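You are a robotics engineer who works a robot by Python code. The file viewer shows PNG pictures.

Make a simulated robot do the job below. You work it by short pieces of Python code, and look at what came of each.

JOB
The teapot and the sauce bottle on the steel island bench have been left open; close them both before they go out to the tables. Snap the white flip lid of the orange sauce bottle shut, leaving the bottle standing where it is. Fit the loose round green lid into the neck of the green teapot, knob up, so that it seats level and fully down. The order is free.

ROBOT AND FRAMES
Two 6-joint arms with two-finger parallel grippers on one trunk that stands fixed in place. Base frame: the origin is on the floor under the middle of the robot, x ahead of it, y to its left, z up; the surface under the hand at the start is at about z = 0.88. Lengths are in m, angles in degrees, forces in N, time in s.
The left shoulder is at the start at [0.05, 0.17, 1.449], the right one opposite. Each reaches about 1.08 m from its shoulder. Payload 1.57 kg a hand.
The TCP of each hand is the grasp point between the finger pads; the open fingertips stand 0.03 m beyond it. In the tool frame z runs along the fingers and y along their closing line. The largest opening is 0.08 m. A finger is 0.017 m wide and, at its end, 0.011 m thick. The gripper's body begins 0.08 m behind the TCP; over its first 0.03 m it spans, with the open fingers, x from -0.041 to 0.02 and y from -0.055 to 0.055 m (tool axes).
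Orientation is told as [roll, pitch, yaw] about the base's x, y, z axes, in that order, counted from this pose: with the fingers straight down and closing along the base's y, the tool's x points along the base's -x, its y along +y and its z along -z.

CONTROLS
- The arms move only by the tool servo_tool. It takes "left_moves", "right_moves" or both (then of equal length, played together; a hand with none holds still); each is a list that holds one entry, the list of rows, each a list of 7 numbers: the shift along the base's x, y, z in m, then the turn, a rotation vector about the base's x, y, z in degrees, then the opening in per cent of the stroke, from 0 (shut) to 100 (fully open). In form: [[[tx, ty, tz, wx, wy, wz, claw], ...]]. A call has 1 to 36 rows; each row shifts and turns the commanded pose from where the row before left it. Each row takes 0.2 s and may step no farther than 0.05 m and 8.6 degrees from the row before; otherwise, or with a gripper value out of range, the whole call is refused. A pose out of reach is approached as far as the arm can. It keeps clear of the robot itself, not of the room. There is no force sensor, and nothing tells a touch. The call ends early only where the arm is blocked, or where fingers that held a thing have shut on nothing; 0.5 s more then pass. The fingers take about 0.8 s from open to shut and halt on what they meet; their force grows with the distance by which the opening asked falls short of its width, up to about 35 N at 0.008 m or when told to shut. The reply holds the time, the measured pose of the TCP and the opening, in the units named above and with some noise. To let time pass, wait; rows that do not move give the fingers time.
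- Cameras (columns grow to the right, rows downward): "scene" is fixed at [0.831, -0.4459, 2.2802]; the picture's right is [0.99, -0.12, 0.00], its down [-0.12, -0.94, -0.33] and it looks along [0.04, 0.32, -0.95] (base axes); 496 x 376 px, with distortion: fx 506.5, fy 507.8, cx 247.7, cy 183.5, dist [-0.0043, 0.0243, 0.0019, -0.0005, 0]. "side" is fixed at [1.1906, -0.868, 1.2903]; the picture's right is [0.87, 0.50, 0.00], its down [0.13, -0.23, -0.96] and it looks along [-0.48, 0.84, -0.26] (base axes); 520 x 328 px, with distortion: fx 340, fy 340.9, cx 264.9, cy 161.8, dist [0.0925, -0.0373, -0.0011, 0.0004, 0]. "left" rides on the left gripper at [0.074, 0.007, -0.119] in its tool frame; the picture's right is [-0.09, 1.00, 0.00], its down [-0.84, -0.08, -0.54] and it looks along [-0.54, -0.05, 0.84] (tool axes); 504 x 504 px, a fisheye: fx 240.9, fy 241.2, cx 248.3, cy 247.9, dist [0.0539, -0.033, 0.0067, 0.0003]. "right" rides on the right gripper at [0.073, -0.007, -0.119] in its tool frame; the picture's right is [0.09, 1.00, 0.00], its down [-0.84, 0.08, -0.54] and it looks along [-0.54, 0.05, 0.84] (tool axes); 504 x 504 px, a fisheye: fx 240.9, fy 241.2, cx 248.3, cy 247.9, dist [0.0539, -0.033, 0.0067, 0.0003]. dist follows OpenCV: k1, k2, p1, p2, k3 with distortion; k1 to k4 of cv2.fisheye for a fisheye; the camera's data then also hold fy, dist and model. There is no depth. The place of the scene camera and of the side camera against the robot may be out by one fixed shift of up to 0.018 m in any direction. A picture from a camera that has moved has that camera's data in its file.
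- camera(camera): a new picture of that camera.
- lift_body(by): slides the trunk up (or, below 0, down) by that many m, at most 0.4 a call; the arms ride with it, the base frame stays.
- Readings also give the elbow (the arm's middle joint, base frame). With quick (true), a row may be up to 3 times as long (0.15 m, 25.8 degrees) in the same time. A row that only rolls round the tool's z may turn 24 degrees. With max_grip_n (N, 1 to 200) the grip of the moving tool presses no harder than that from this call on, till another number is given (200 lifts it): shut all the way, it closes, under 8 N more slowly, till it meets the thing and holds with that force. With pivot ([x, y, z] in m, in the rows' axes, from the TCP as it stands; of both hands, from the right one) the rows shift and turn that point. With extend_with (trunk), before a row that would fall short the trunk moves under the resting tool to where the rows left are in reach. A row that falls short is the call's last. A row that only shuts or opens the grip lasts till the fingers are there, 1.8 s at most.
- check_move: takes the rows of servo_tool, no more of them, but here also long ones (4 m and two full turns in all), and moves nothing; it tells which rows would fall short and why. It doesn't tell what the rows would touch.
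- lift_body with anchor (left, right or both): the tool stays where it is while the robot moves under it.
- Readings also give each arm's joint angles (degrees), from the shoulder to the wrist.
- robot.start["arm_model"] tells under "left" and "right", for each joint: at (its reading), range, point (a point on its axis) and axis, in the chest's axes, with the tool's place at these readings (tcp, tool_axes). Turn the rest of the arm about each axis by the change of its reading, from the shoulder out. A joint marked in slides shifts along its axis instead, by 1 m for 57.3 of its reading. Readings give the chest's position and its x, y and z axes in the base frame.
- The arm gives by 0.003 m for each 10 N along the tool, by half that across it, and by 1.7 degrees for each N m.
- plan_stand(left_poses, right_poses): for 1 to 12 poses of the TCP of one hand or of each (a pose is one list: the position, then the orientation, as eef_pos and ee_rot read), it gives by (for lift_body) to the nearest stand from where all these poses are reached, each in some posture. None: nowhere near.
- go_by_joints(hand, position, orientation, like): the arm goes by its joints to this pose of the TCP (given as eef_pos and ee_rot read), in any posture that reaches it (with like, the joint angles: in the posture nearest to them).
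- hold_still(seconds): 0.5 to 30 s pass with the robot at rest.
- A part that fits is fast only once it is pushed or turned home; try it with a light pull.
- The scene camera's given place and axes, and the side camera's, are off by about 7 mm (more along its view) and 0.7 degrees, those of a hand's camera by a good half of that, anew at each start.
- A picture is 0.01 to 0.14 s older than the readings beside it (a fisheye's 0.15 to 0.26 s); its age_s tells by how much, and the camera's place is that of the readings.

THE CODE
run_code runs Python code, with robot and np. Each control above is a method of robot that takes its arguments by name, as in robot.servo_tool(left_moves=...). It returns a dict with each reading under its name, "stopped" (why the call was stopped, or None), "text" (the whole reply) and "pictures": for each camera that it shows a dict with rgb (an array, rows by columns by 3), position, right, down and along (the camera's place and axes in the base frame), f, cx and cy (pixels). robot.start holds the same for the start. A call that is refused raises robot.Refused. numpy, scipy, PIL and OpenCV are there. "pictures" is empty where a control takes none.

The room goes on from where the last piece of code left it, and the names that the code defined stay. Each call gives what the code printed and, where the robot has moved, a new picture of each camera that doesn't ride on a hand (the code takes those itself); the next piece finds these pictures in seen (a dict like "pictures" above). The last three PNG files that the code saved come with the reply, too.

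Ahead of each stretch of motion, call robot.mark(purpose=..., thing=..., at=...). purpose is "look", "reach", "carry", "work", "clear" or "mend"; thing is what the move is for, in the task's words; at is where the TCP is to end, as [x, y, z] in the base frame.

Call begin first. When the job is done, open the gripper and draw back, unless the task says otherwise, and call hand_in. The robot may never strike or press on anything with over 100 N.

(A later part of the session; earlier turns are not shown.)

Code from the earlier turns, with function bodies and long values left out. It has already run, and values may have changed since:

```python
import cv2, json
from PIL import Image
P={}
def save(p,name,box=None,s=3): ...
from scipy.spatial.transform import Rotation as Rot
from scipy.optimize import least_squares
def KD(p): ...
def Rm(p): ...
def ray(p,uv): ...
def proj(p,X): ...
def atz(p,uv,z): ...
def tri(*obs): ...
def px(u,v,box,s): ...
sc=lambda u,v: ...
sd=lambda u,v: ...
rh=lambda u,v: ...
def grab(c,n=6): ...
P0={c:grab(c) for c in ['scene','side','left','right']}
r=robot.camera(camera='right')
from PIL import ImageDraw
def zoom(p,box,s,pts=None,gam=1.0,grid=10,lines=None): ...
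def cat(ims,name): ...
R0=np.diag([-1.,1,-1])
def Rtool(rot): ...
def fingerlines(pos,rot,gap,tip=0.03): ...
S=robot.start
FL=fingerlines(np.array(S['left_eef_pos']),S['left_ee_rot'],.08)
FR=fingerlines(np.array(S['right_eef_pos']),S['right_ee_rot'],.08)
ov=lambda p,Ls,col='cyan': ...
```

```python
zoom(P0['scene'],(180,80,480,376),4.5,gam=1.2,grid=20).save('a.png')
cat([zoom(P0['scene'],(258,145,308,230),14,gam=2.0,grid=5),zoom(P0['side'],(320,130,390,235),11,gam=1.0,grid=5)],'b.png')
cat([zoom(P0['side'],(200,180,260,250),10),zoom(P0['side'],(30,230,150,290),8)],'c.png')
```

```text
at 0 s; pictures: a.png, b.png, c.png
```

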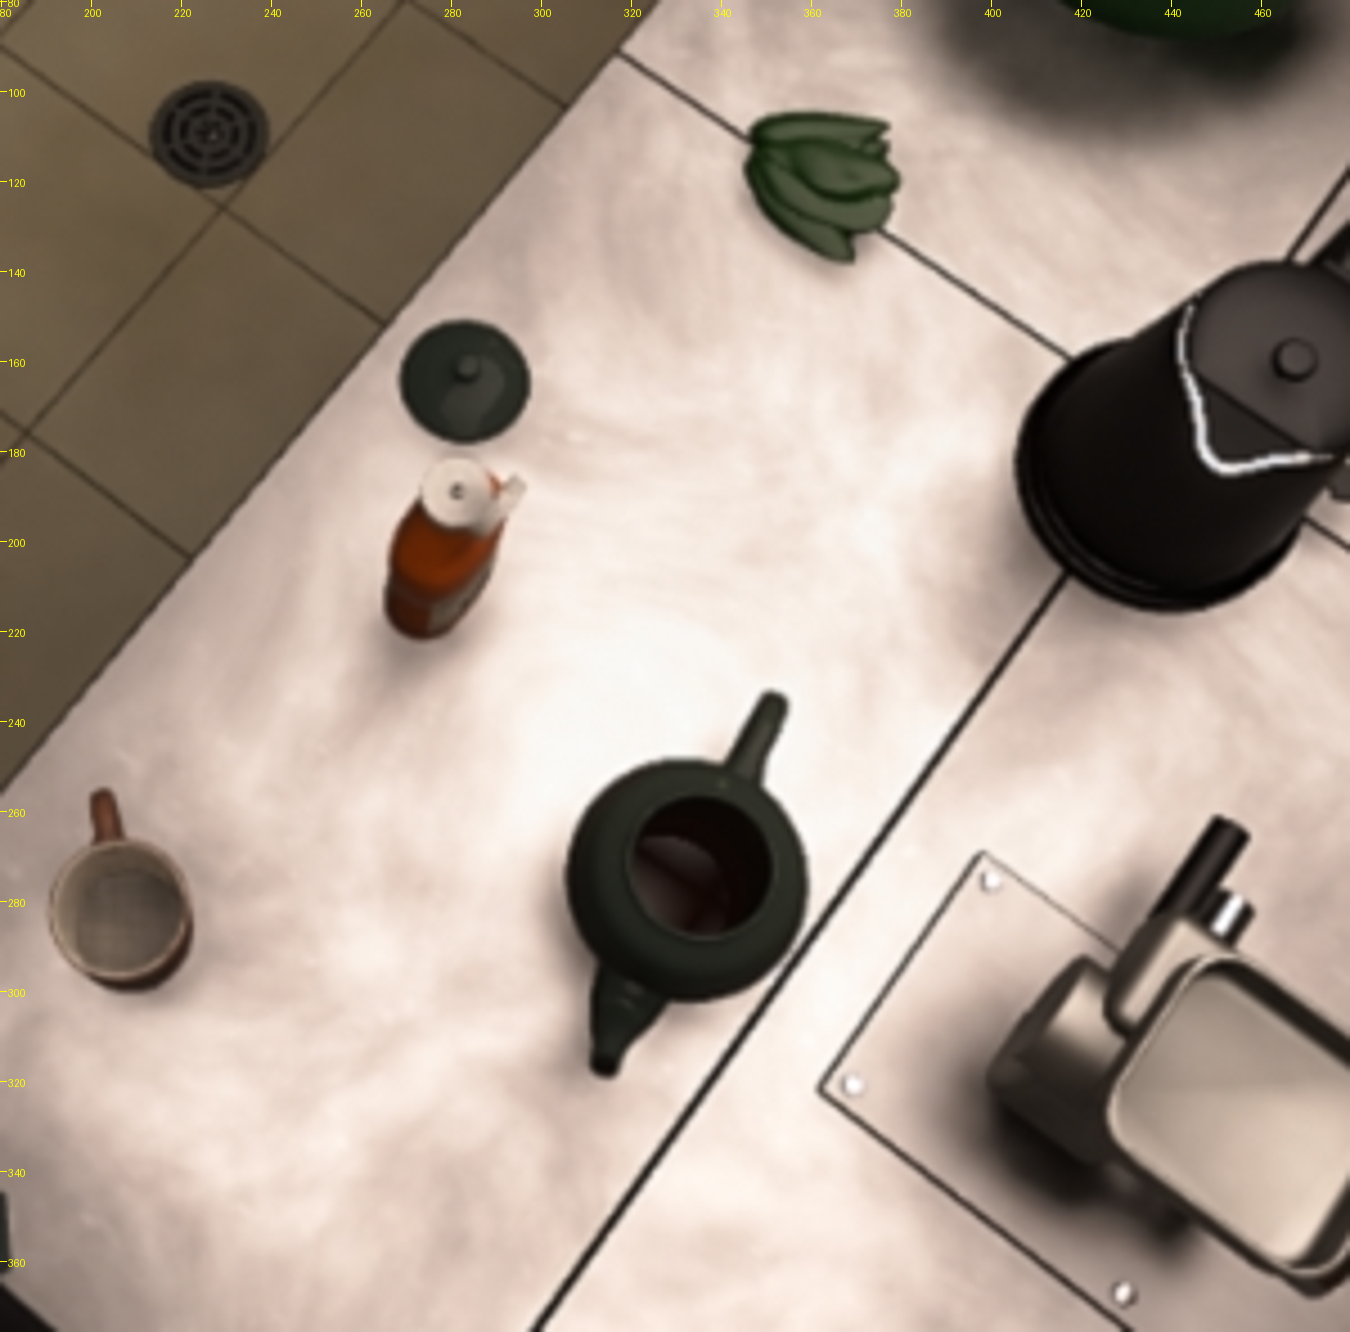

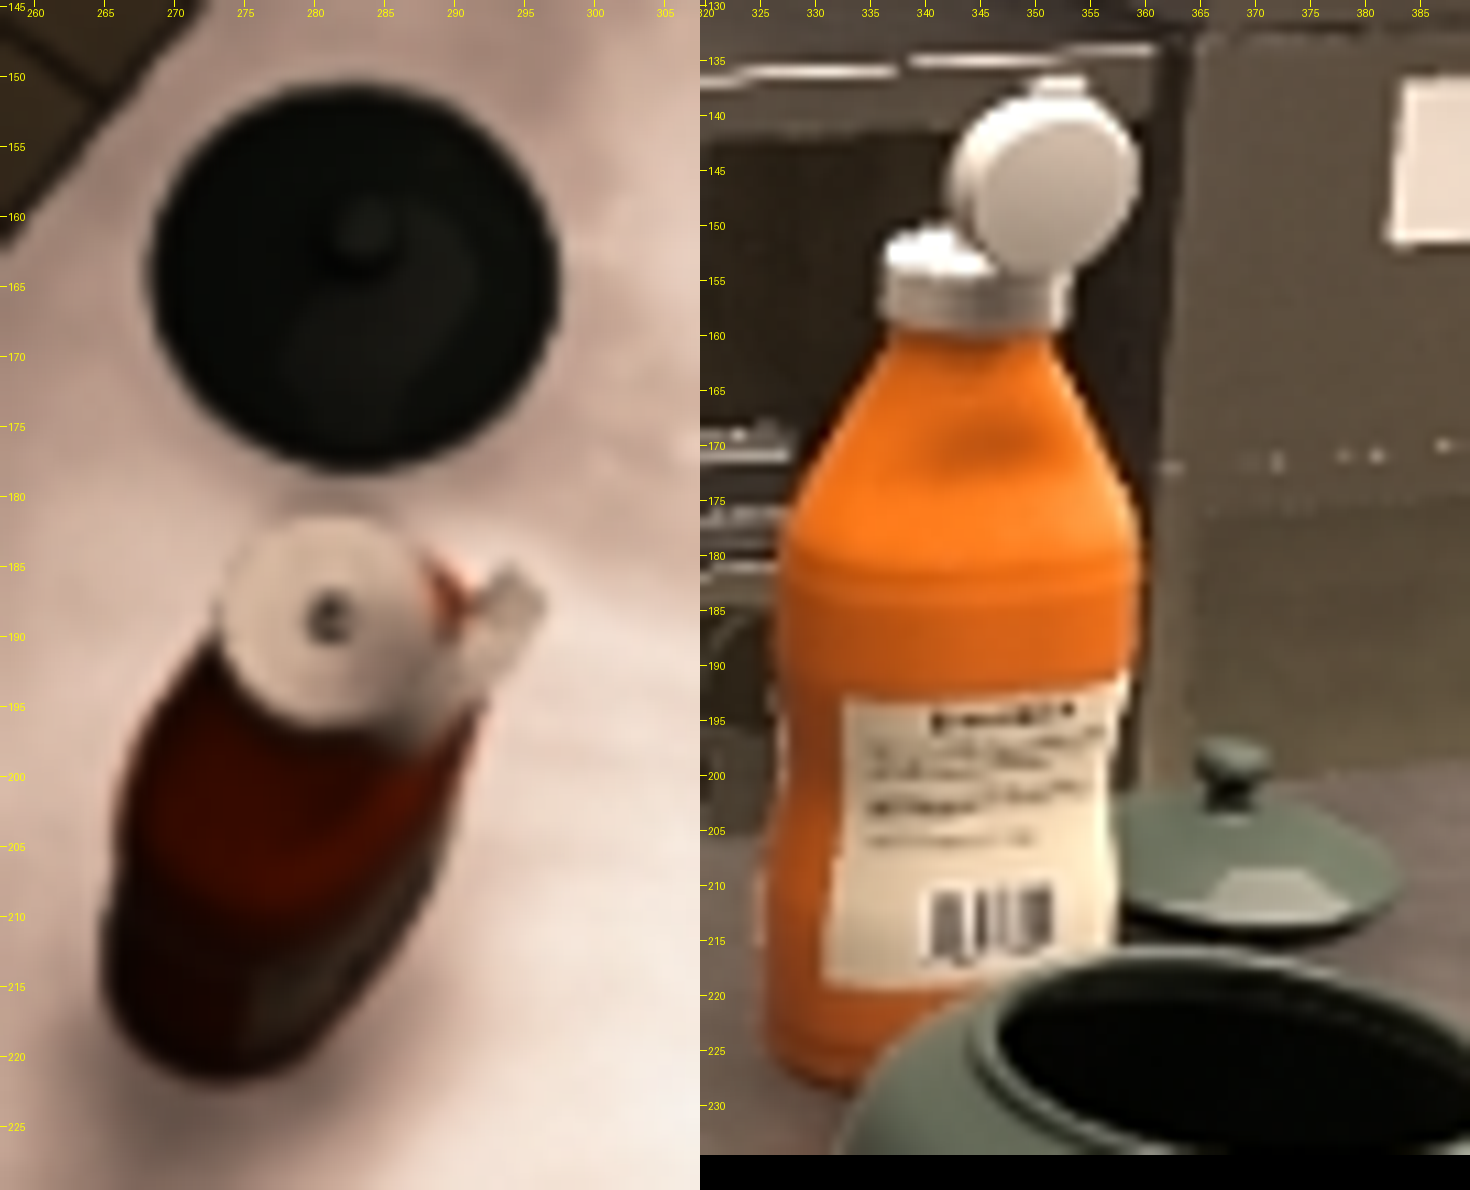

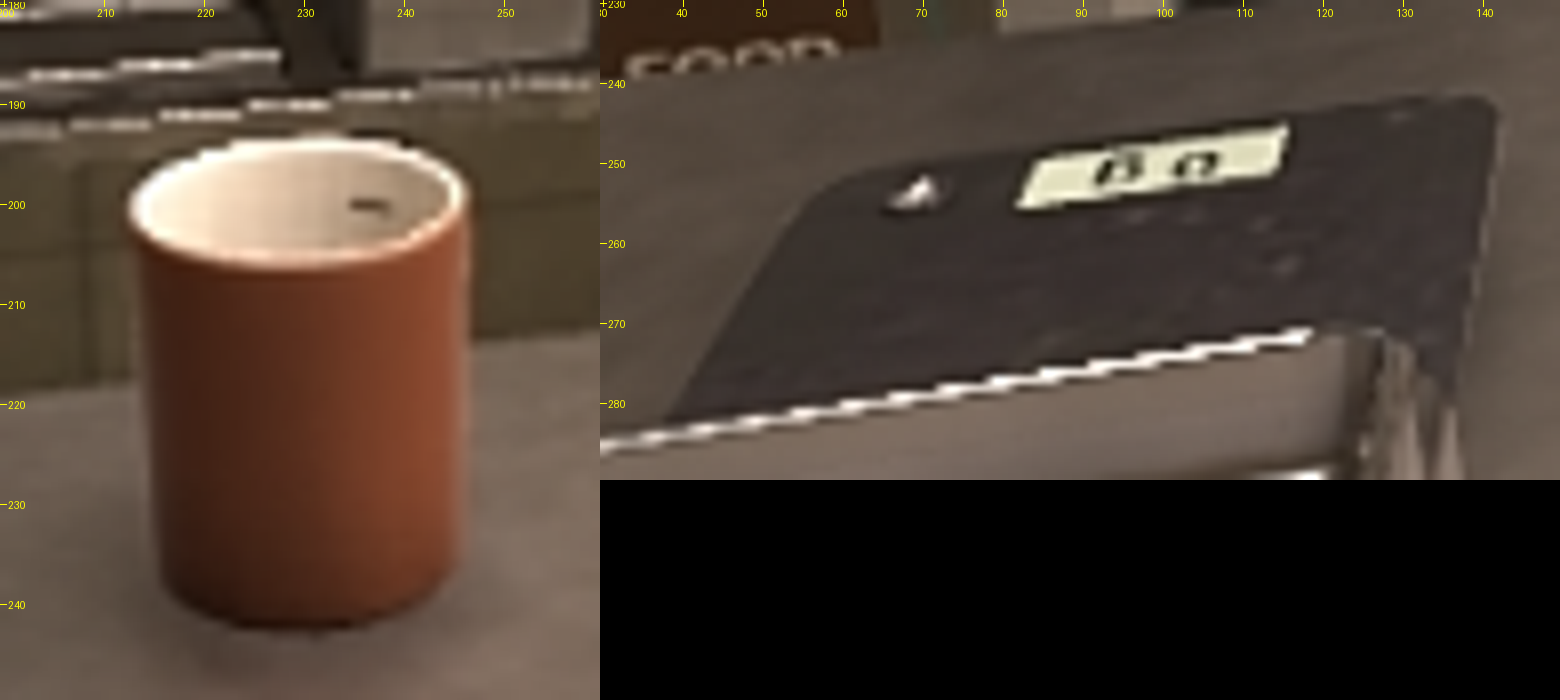

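```python
for c in P0: P0[c]['name']=c
OBS=[]  # (picture, uv, name or xyz, sigma)
def add(p,box,s,d,sig=.6):
    for k,uv in d.items(): OBS.append((p,px(*uv,box,s),k,sig))
add(P0['right'],(160,160),5,dict(mug=(913,253),drain=(1284,118),knob=(1240,680),lid=(1223,646),neck=(684,892),spout=(497,792),s1=(417,832),s2=(567,940),s3=(206,940),noz=(1217,869),seam=(1357,786)))
add(P0['right'],(0,0),2,dict(zero=(463,178),tare=(415,125)),.8)
add(P0['left'],(20,130),4.4,dict(mug=(118,408),drain=(1421,80),knob=(829,697),lid=(835,659),spout=(176,793),seam=(1230,787)))
add(P0['scene'],(180,80),4.5,dict(mug=(119,910),drain=(209,134),knob=(467,366),lid=(465,381),neck=(701,867),spout=(604,1065),s1=(853,1085),s2=(991,880),s3=(1124,1293),noz=(457,491),seam=(617,52)))
add(P0['side'],(290,120),6,dict(knob=(469,472),lid=(469,535),neck=(478,638),spout=(125,722),noz=(331,188)))
add(P0['side'],(200,180),10,dict(mug=(299,201)))
add(P0['side'],(30,230),8,dict(zero=(595,164),tare=(318,193)),.8)
def tool2base(r,h,q): return np.array(r[h+'_eef_pos'])+Rtool(r[h+'_ee_rot'])@np.array(q)
ANCH=[(P0['side'],(118.3,113.0),S,'right',[0,-.0455,.03],1),(P0['side'],(158.8,108.5),S,'right',[0,.0455,.03],1),
(P0['side'],(285.5,92.2),S,'left',[0,-.0455,.03],.7),(P0['side'],(297.3,90.4),S,'left',[0,.0455,.03],.7),
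(P0['scene'],(157.8,101.9),S,'left',[0,-.051,.03],1),(P0['scene'],(170.3,331.5),S,'right',[-.0085,.0455,.03],1.2)]
for uv,q in [((160,243),[.0085,-.04,.03]),((163,345),[-.0085,-.04,.03]),((772,296),[.0085,.04,.03]),((748,398),[-.0085,.04,.03])]:
    ANCH.append((P0['right'],px(*uv,(160,160),5),S,'right',q,1.5))
for uv,q in [((746,390),[.0085,-.04,.03]),((765,490),[-.0085,-.04,.03]),((1270,352),[.0085,.04,.03]),((1268,440),[-.0085,.04,.03])]:
    ANCH.append((P0['left'],px(*uv,(20,130),4.4),S,'left',q,1.5))
CN=['scene','side','left','right']; CAL={c:np.zeros(6) for c in CN}
def fix(p,cal=None):
    d=(cal or CAL)[p['name']]; R=Rm(p); q=dict(p)
    q['position']=np.array(p['position'])+R.T@d[:3]
    R2=Rot.from_rotvec(d[3:]).as_matrix()@R; q['right'],q['down'],q['along']=R2
    return q
def BA(verbose=True):
    global CAL,PT
    names=sorted({o[2] for o in OBS})
    X0=[tri(*[(fix(o[0]),o[1]) for o in OBS if o[2]==n])[0] for n in names]
    def un(x): return {c:x[6*i:6*i+6] for i,c in enumerate(CN)},x[24:27],x[27],{n:x[28+3*i:31+3*i] for i,n in enumerate(names)}
    def f(x):
        cal,sh,dt,pt=un(x);res=[]
        for p,uv,n,s in OBS: res+=list((proj(fix(p,cal),pt[n])[0]-uv)/s)
        for p,uv,r,h,q,s in ANCH: res+=list((proj(fix(p,cal),tool2base(r,h,np.array(q)+[0,0,dt]))[0]-uv)/s)
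        for c in CN[:2]: res+=list((cal[c][:3]-Rm(P0[c])@sh)/[.005,.005,.008])+list(cal[c][3:]/.009)
        for c in CN[2:]: res+=list(cal[c][:3]/.003)+list(cal[c][3:]/.005)
        res+=list(sh/.008)+[dt/.002,(pt['drain'][2]-.002)/.003]
        return np.array(res)
    o=least_squares(f,np.r_[np.concatenate([CAL[c] for c in CN]),np.zeros(4),np.ravel(X0)],loss='soft_l1',x_scale=.01)
    CAL,sh,dt,PT=un(o.x)
    if verbose:
        for c in CN: print(c,(CAL[c][:3]*1000).round(1),np.degrees(CAL[c][3:]).round(2))
        print('shift',sh.round(4),'dtip',round(dt,4),'rms',np.sqrt(np.mean(o.fun**2)))
        for n in names: print(n,PT[n].round(4))
        for i,ob in enumerate(OBS+ANCH):
            e=o.fun[2*i:2*i+2]
            if np.linalg.norm(e)>1.5: print('res',ob[0]['name'],ob[2] if len(ob)==4 else ob[3:5],e.round(1))
BA()
```

```text
scene [-8.4  1.7  9.2] [0.55 0.3  0.03]
side [-7.6 15.9  5.7] [-0.05  0.13 -0.32]
left [ 0.8 -0.8 -0.9] [ 0.11  0.35 -0.06]
right [-1.1 -3.2  1.9] [ 0.04 -0.   -0.17]
shift [-0.0069  0.0003 -0.0111] dtip -0.0019 rms 0.5485542611694029
drain [0.8426 0.7043 0.002 ]
knob [0.9802 0.0599 0.9178]
lid [0.9806 0.0609 0.8868]
mug [ 0.732  -0.2607  0.974 ]
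neck [ 1.0589 -0.2778  0.9939]
noz [ 0.9451 -0.071   1.0775]
s1 [ 1.1424 -0.4017  0.8946]
s2 [ 1.2476 -0.2957  0.8949]
s3 [ 1.2721 -0.5309  0.8955]
seam [1.1195 0.2902 0.8795]
spout [ 0.9869 -0.378   0.993 ]
tare [ 0.5098 -0.5134  0.9036]
zero [ 0.5553 -0.4693  0.9017]
res right seam [-0.1 -1.8]
at 0 s; pictures: none, as the robot has not moved
```

```python
def circ(c,r,n=48,a=(1,0,0),b=(0,1,0)):
    t=np.linspace(0,2*np.pi,n); return np.array(c)+r*(np.outer(np.cos(t),a)+np.outer(np.sin(t),b))
Z=np.array([0,0,1.])
def capmodel(c,R,az,th,h=.008,e=0.0,hz=0):
    c=np.array(c);u=np.array([np.cos(np.radians(az)),np.sin(np.radians(az)),0]);w=np.cross(Z,u)
    H=c+u*(R+e)+Z*hz;t=np.radians(th);a=-u*np.cos(t)+Z*np.sin(t);n=Z*np.cos(t)+u*np.sin(t)
    return [circ(c,R),circ(c-Z*.013,R),circ(H+a*(R+e)-n*hz,R,a=a,b=w),circ(H+a*(R+e)+n*(h-hz),R,a=a,b=w)]
ims=[]
for az,th in [(-40,105),(-45,112)]:
    M=capmodel([.9451,-.071,1.073],.0195,az,th)
    a=fix(P0['scene']);b=fix(P0['side'])
    ims=[zoom(a,(262,172,305,215),16,gam=2.0,grid=5,lines=ov(a,M)),zoom(b,(325,128,368,171),16,grid=5,lines=ov(b,M))]
    cat(ims,'a.png' if az==-40 else 'b.png')
print(atz(a,px(617,52,(180,80),4.5),.88),atz(a,px(0,795,(180,80),4.5),.88))
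```

```text
[1.11913813 0.28899274 0.88      ] [ 0.65982515 -0.16929872  0.88      ]
at 0 s; pictures: a.png, b.png
```

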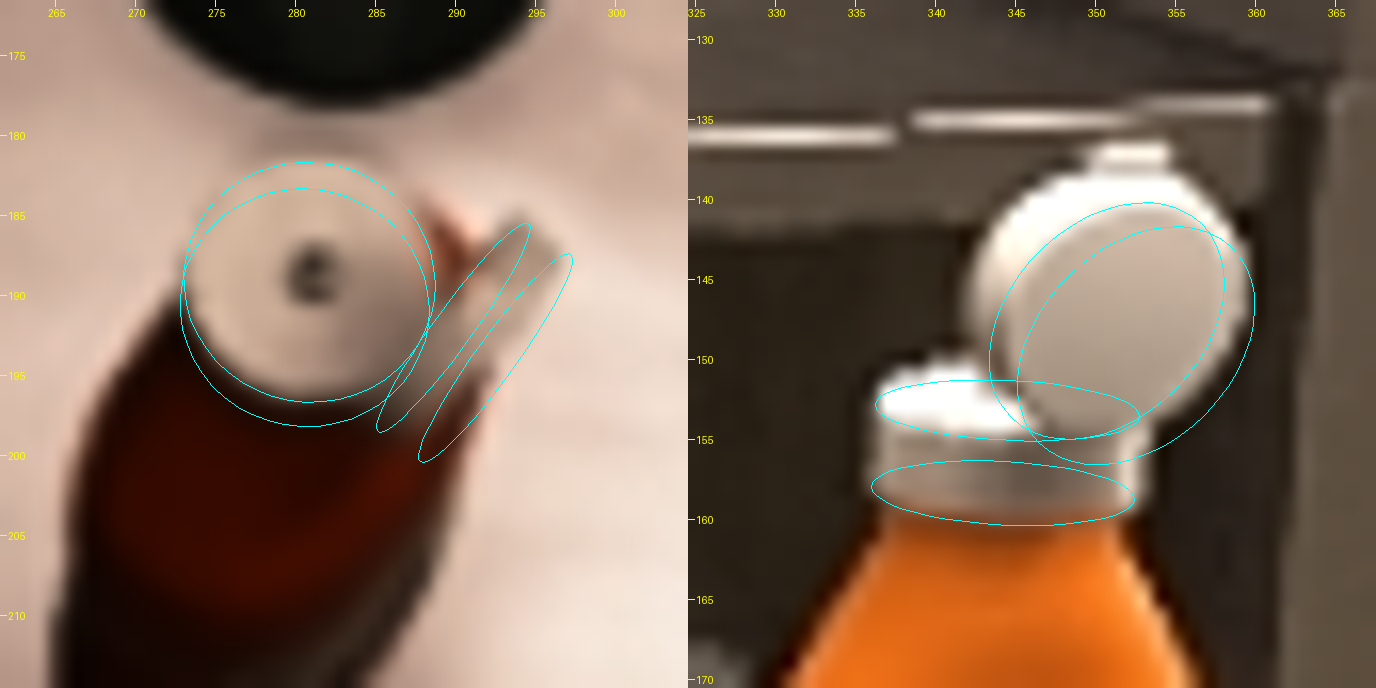

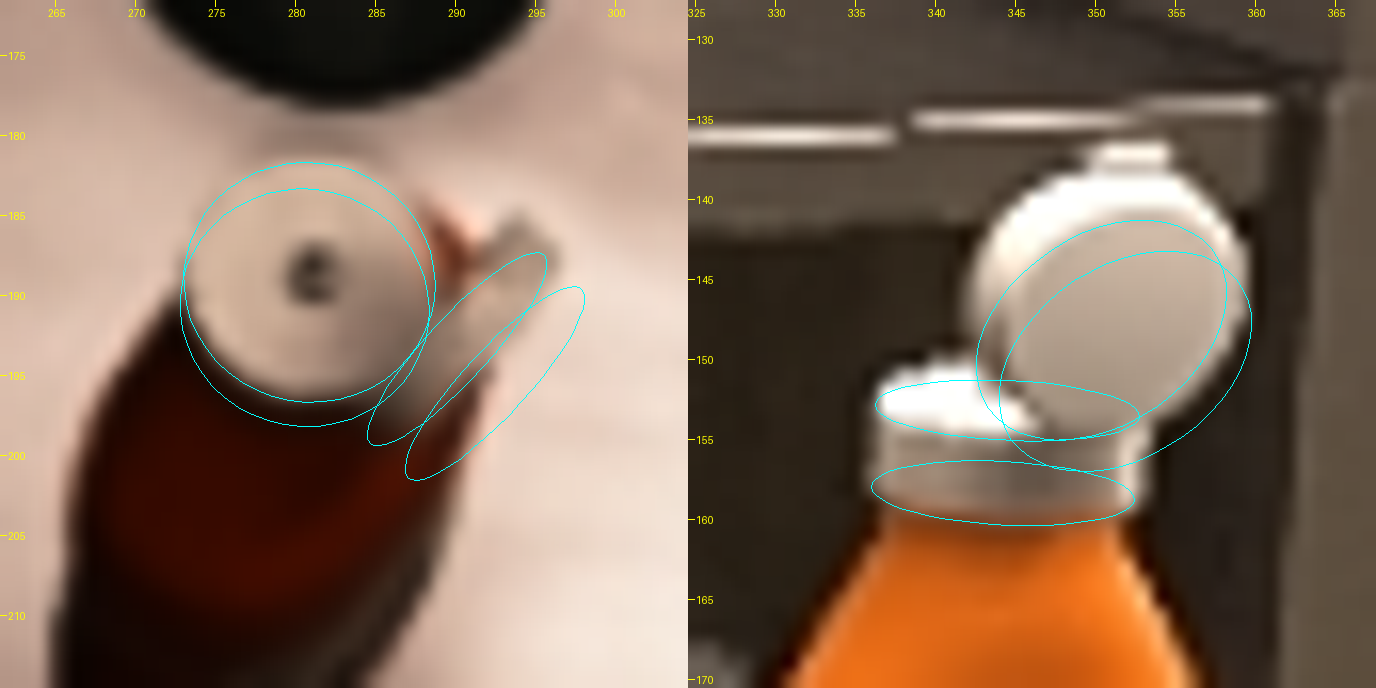

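```python
L=0.22
def Raz(az,t): return Rot.from_euler('yz',[-t,az],degrees=True).as_matrix()@R0
CMD=dict(p=np.array(S['right_eef_pos']),R=Rtool(S['right_ee_rot']),az=0.,t=0.)
def wristz(): return CMD['p'][2]-L*CMD['R'][2,2]
def rows_for(poses,claws):
    p,R=CMD['p'],CMD['R'];rows=[]
    if np.isscalar(claws): claws=[claws]*len(poses)
    for (p2,R2),c in zip(poses,claws):
        rows.append([*map(float,p2-p),*map(float,Rot.from_matrix(R2@R.T).as_rotvec(degrees=True)),float(c)]);p,R=p2,R2
    return rows
def pose(xy,az,t,q=(0,0,0)):
    R=Raz(az,t);p=np.array([xy[0],xy[1],0.])-R@np.array(q);p[2]=wristz()+L*R[2,2];return p,R
def ease(n): return (1-np.cos(np.pi*np.arange(1,n+1)/n))/2
def path(xy,az,t,n,q=(0,0,0)):
    x0=(CMD['p']+CMD['R']@np.array(q))[:2]
    return [pose(x0+(np.array(xy[:2])-x0)*s,CMD['az']+(az-CMD['az'])*s,CMD['t']+(t-CMD['t'])*s,q) for s in ease(n)]
def show(r):
    print('stopped',r['stopped'],'t',r['time_s'],r['right_eef_pos'],r['right_ee_rot'],'gap',r['right_finger_gap'],r['right_joint angles'],'chest',r['chest position'],'cmd',CMD['p'].round(4))
def go(poses,claws,az,t,**kw):
    global LAST
    LAST=robot.servo_tool(right_moves=[rows_for(poses,claws)],**kw)
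    CMD.update(p=poses[-1][0].copy(),R=poses[-1][1],az=az,t=t);show(LAST);return LAST
def lift(by):
    global LAST
    LAST=robot.lift_body(by=float(by));CMD['p']=CMD['p']+[0,0,by];show(LAST);return LAST
def G(c,n=3):
    p=grab(c,n);p['name']=c;return p
CAP=np.array([.9451,-.071,1.073]);AZU=-43
U=np.array([np.cos(np.radians(AZU)),np.sin(np.radians(AZU)),0]);W=np.cross(Z,U)
Q=np.array([.0085,.010,.029])
ps=path(CAP+U*.048,47,31,17,Q)
print(ps[-1][0])
ck=robot.check_move(right_moves=[rows_for(ps,0)]);print(ck['text'])
```

```text
[ 0.9823011  -0.11615089  1.25832152]
every row is in reach
at 0 s; pictures: scene, side
```

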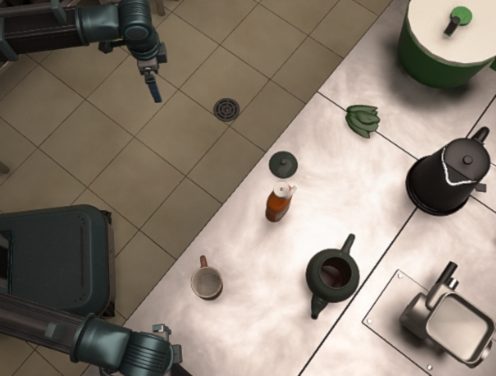

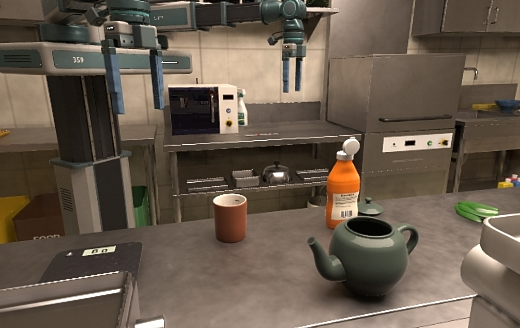

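```python
robot.mark(purpose='reach',thing='white flip lid of the orange sauce bottle',at=[0.982,-0.116,1.138])
r1=go(ps,0,47,31)
P1={c:G(c) for c in ['scene','side','right']}
print({k:v for k,v in P1['right'].items() if k!='rgb'})
M=capmodel(CAP,.0195,AZU,105,h=.009,hz=.004)
F=fingerlines(np.array(r1['right_eef_pos']),r1['right_ee_rot'],0,.028)
a=fix(P1['right']);b=fix(P1['side'])
zoom(a,(0,0,504,504),2.5,grid=20,pts=proj(a,np.array(list(PT.values())))).save('a.png')
zoom(a,(200,90,400,270),7,lines=ov(a,M+F)).save('b.png')
zoom(b,(300,30,440,190),7,lines=ov(b,M+F)).save('c.png')
```

```text
stopped None t 2.6 [0.8585, -0.2373, 1.2387] [0.2, -19.0, 28.8] gap 0.0001 [7.8, 0.0, 9.4, 10.7, 11.7, -74.8, -38.2] chest [0.0019, 0.0003, 1.4493] cmd [ 0.9823 -0.1162  1.2583]
{'position': array([ 0.769 , -0.2953,  1.3273]), 'right': array([-0.5568,  0.8301, -0.0281]), 'down': array([0.5013, 0.3629, 0.7855]), 'along': array([ 0.6622,  0.4233, -0.6183]), 'f': 240.9, 'cx': 248.3, 'cy': 247.9, 'fy': 241.2, 'dist': array([ 0.0539, -0.033 ,  0.0067,  0.0003]), 'model': 'fisheye', 'age_s': 0.189, 'name': 'right'}
at 3 s; pictures: scene, side, a.png, b.png, c.png
```

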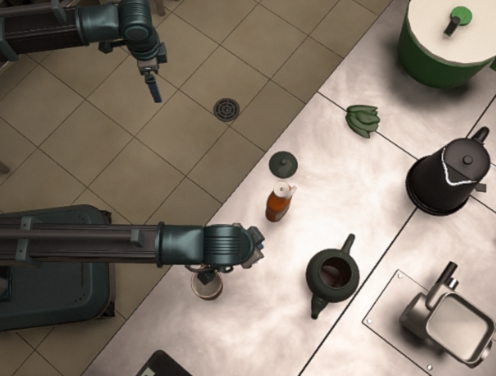

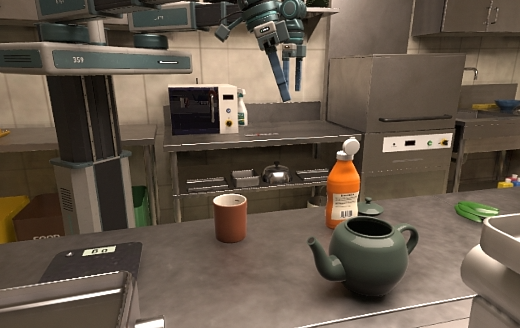

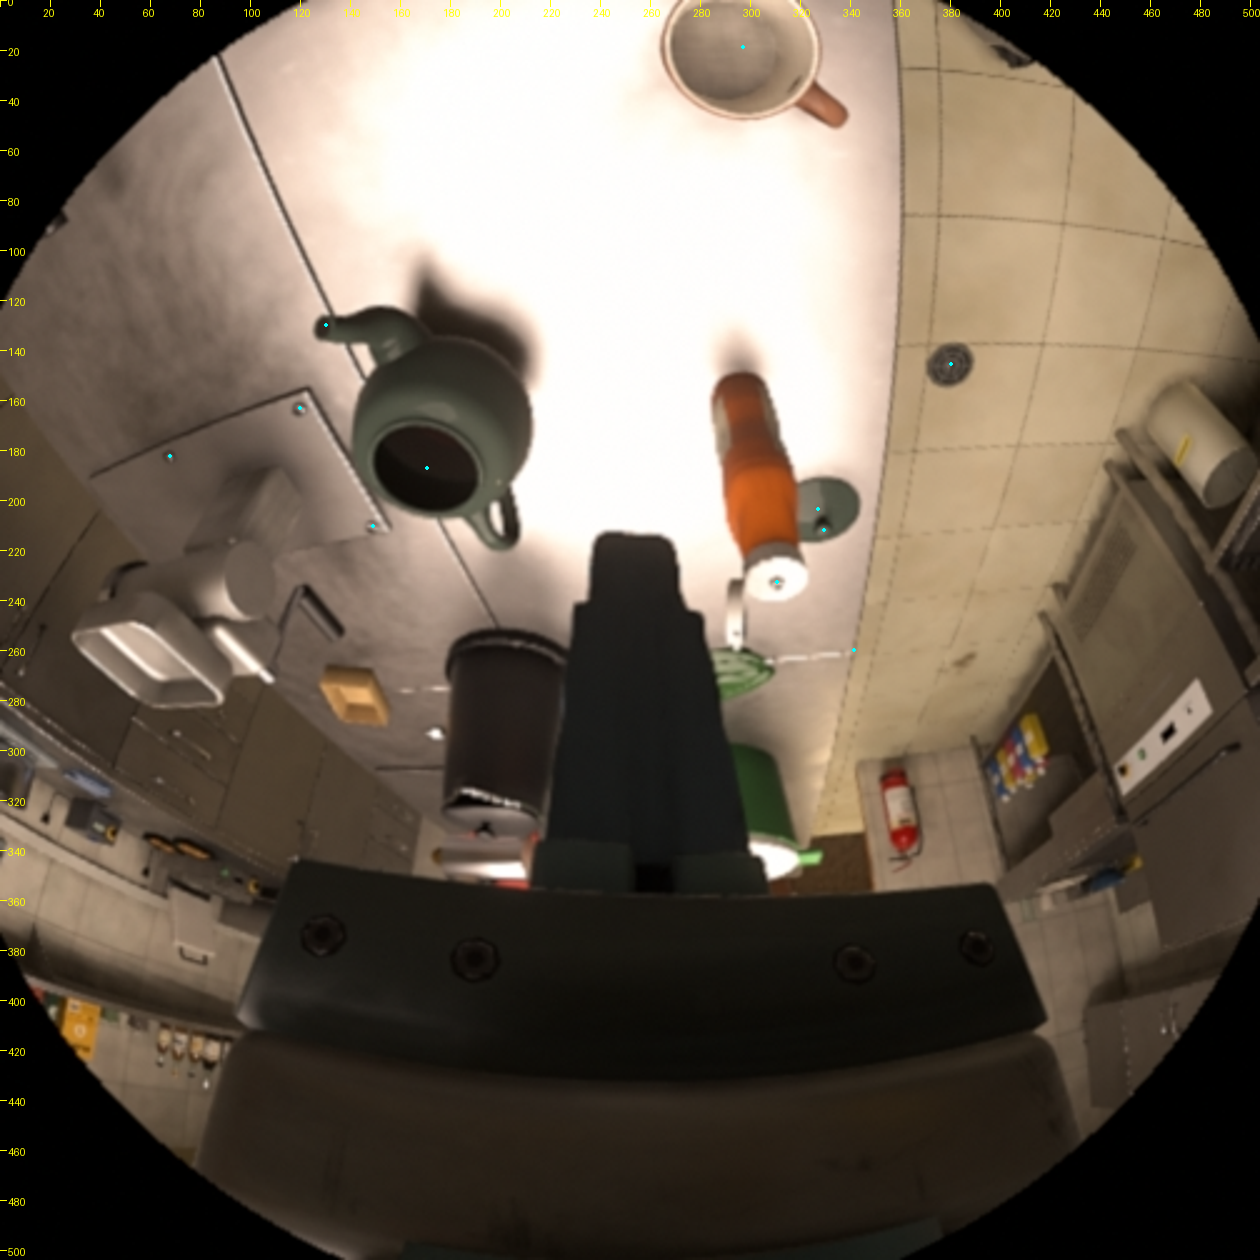

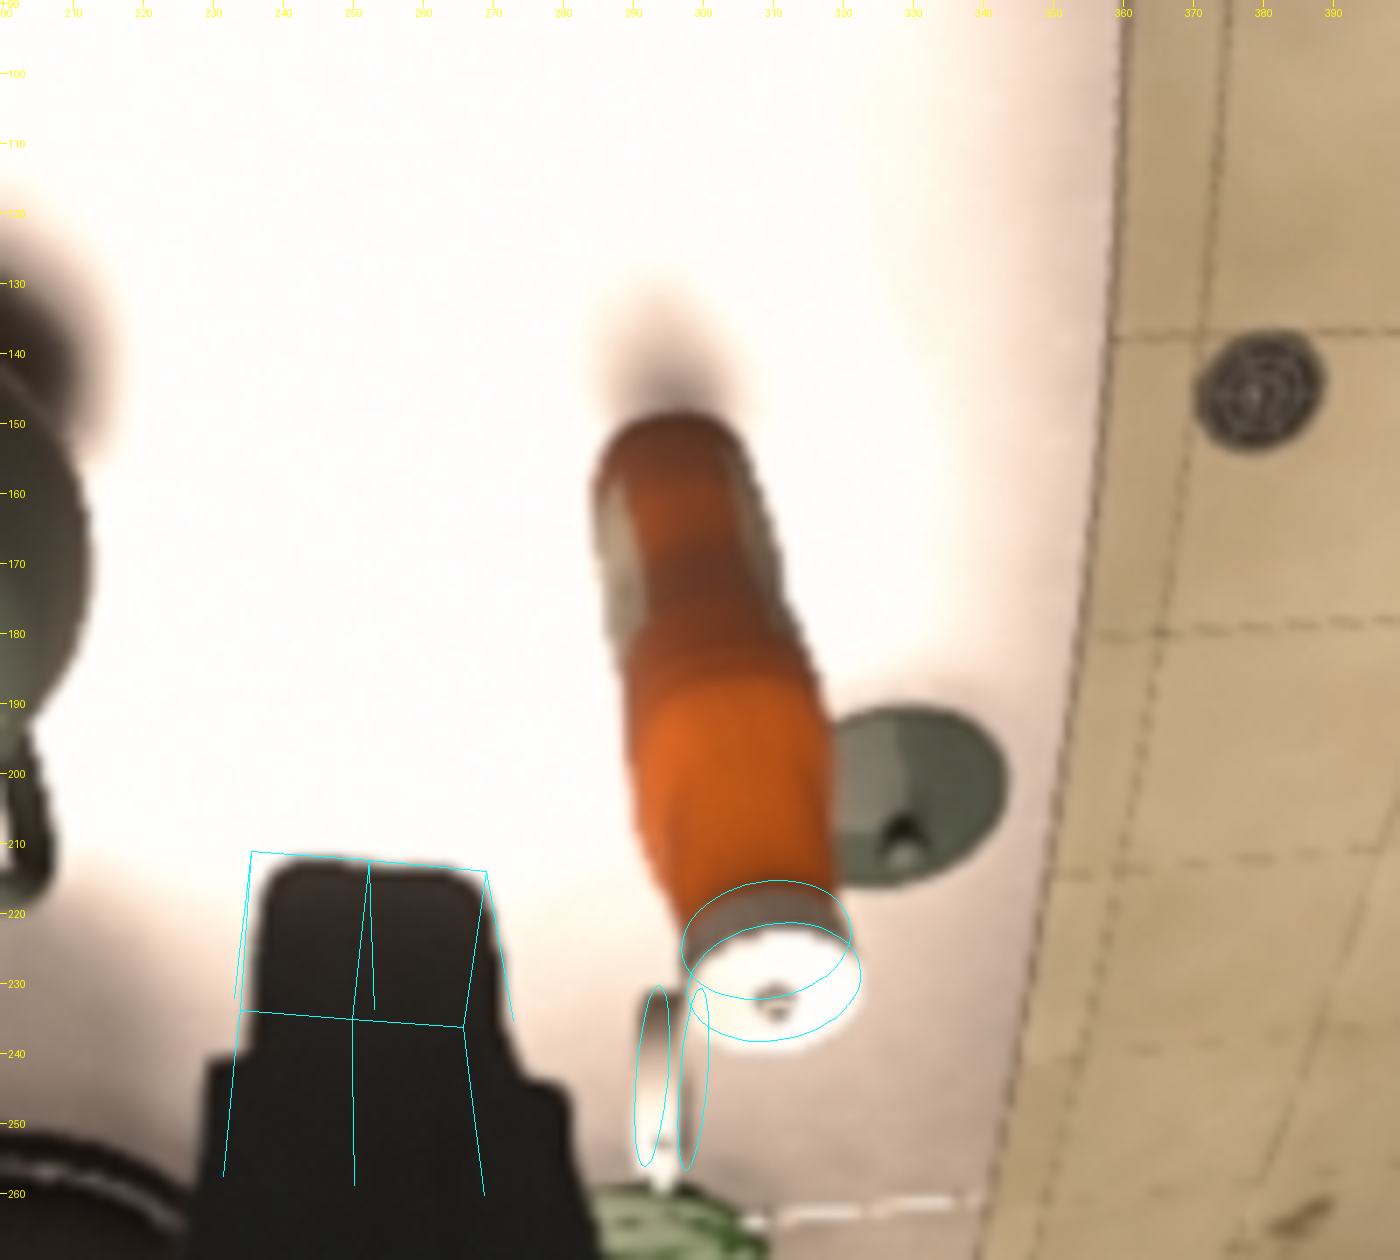

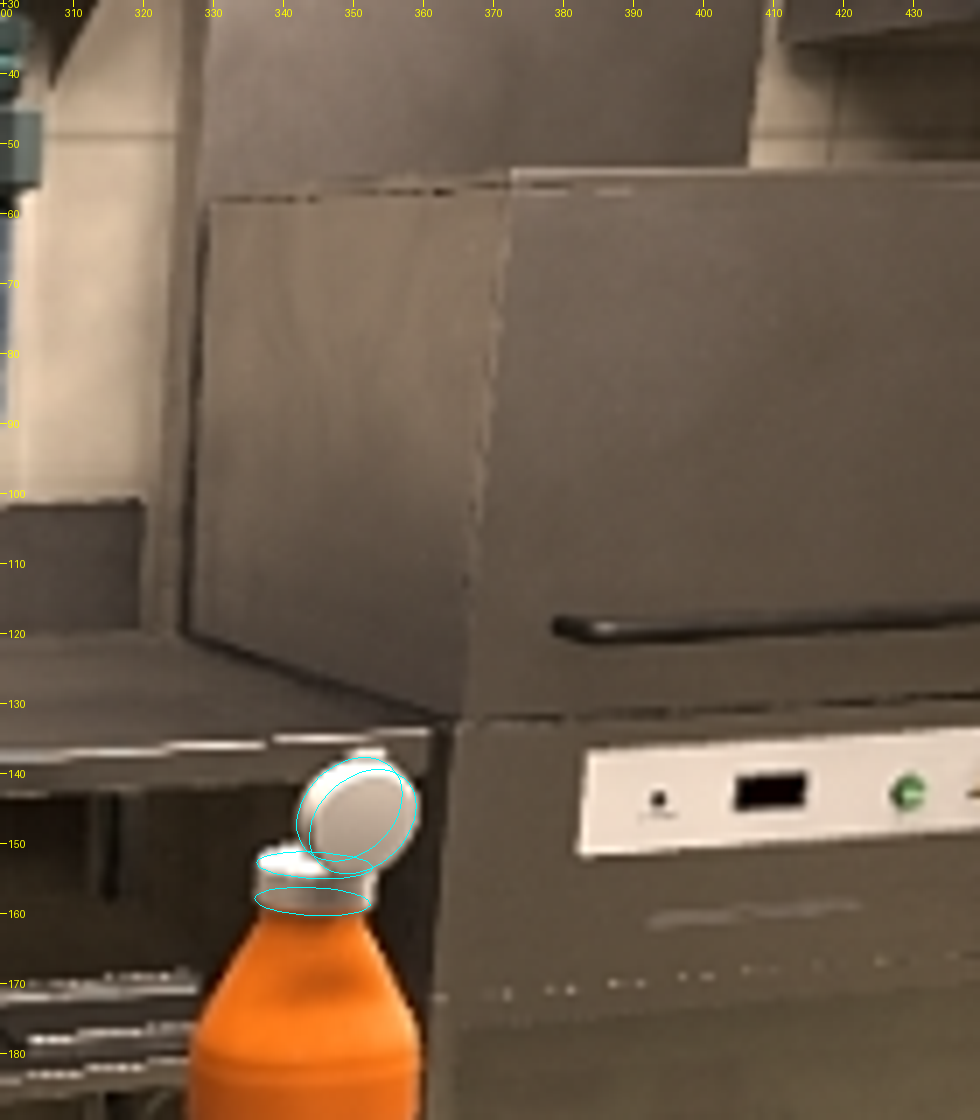

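```python
print(r1['text'])
for i in (8,9,10): print(i+1,ps[i][0].round(4),Rot.from_matrix(ps[i][1]@R0).as_euler('xyz',degrees=True).round(1))
print(np.array(rows_for(ps[:1],0)).round(3))
```

```text
time_s: 2.6
left_eef_pos: [0.6752, 0.1893, 1.2278]
left_ee_rot: [0.0, 0.0, 0.0]
left_finger_gap: 0.0803
left_joint angles: [1.8, 0.0, 6.0, 6.8, 0.0, -90.0, -1.8]
left_elbow: [0.5735, 0.1884, 1.4529]
right_eef_pos: [0.8585, -0.2373, 1.2387]
right_ee_rot: [0.2, -19.0, 28.8]
right_finger_gap: 0.0001
right_joint angles: [7.8, 0.0, 9.4, 10.7, 11.7, -74.8, -38.2]
right_elbow: [0.6948, -0.2605, 1.4478]
right hand out of reach, approached as far as the arm can: row 10 (row 10: the arm can't take that pose from this posture; short by 0.011 m and 1.0 degrees)
right joints allow a turn about the tool's z of: [210.0, -130.0]
trunk travel left (down, up): [-0.954, 0.016]
chest position: [0.0019, 0.0003, 1.4493]
chest axes: [[1.0, 0.0, -0.0015], [0.0, 1.0, 0.0002], [0.0015, -0.0002, 1.0]]
9 [ 0.8344 -0.256   1.2364] [  0.  -16.9  25.7]
10 [ 0.8637 -0.2278  1.2398] [ -0.  -19.7  29.9]
11 [ 0.8917 -0.2012  1.2435] [  0.  -22.4  34. ]
[[-3.2100e-01 -3.1000e-01 -3.1000e-02 -1.2695e+01  2.8919e+01 -4.5452e+01
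   0.0000e+00]]
at 3 s; pictures: none, as the robot has not moved
```

```python
def sync(r,az=None,t=None):
    CMD['p']=np.array(r['right_eef_pos']);CMD['R']=Rtool(r['right_ee_rot'])
    CMD['az']=r['right_ee_rot'][2] if az is None else az;CMD['t']=-r['right_ee_rot'][1] if t is None else t
def show(r):
    print('stopped',r['stopped'],'t',r['time_s'],r['right_eef_pos'],r['right_ee_rot'],'gap',r['right_finger_gap'],r['right_joint angles'],'chest',r['chest position'],'cmd',CMD['p'].round(4))
    for l in r['text'].split('\n'):
        if not l.startswith(('time_s','left_','right_','chest','trunk travel','right joints allow')): print('  >>',l)
add(P1['right'],(0,0),2.5,dict(spout=(324,327),s1=(299,409),s2=(373,527),s3=(169,457),neck=(425,469)),.8)
add(P1['right'],(200,90),7,dict(drain=(1260,391),knob=(903,853),noz=(774,1006)))
sync(r1)
ps=path(CAP+U*.049,47,31,11,Q)
r2=go(ps,0,47,31)
P2={c:G(c) for c in ['scene','side','right']}
def fl(r): return fingerlines(np.array(r['right_eef_pos']),r['right_ee_rot'],r['right_finger_gap'],.028)
F=fl(r2)
a=fix(P2['right']);b=fix(P2['side'])
zoom(a,(0,0,504,504),2.5,grid=20,pts=proj(a,np.array(list(PT.values())))).save('a.png')
zoom(a,(200,60,400,240),7,lines=ov(a,M+F)).save('b.png')
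zoom(b,(300,30,440,190),7,lines=ov(b,M+F)).save('c.png')
```

```text
stopped None t 3.4 [0.8667, -0.2275, 1.2392] [0.1, -19.9, 30.2] gap 0.0001 [7.2, 0.0, 9.6, 10.8, 12.5, -74.3, -39.1] chest [0.0023, 0.0005, 1.4493] cmd [ 0.983  -0.1168  1.2581]
  >> right hand out of reach, approached as far as the arm can: row 3 (row 3: the arm can't take that pose from this posture; short by 0.015 m and 2.0 degrees)
at 3 s; pictures: scene, side, a.png, b.png, c.png
```

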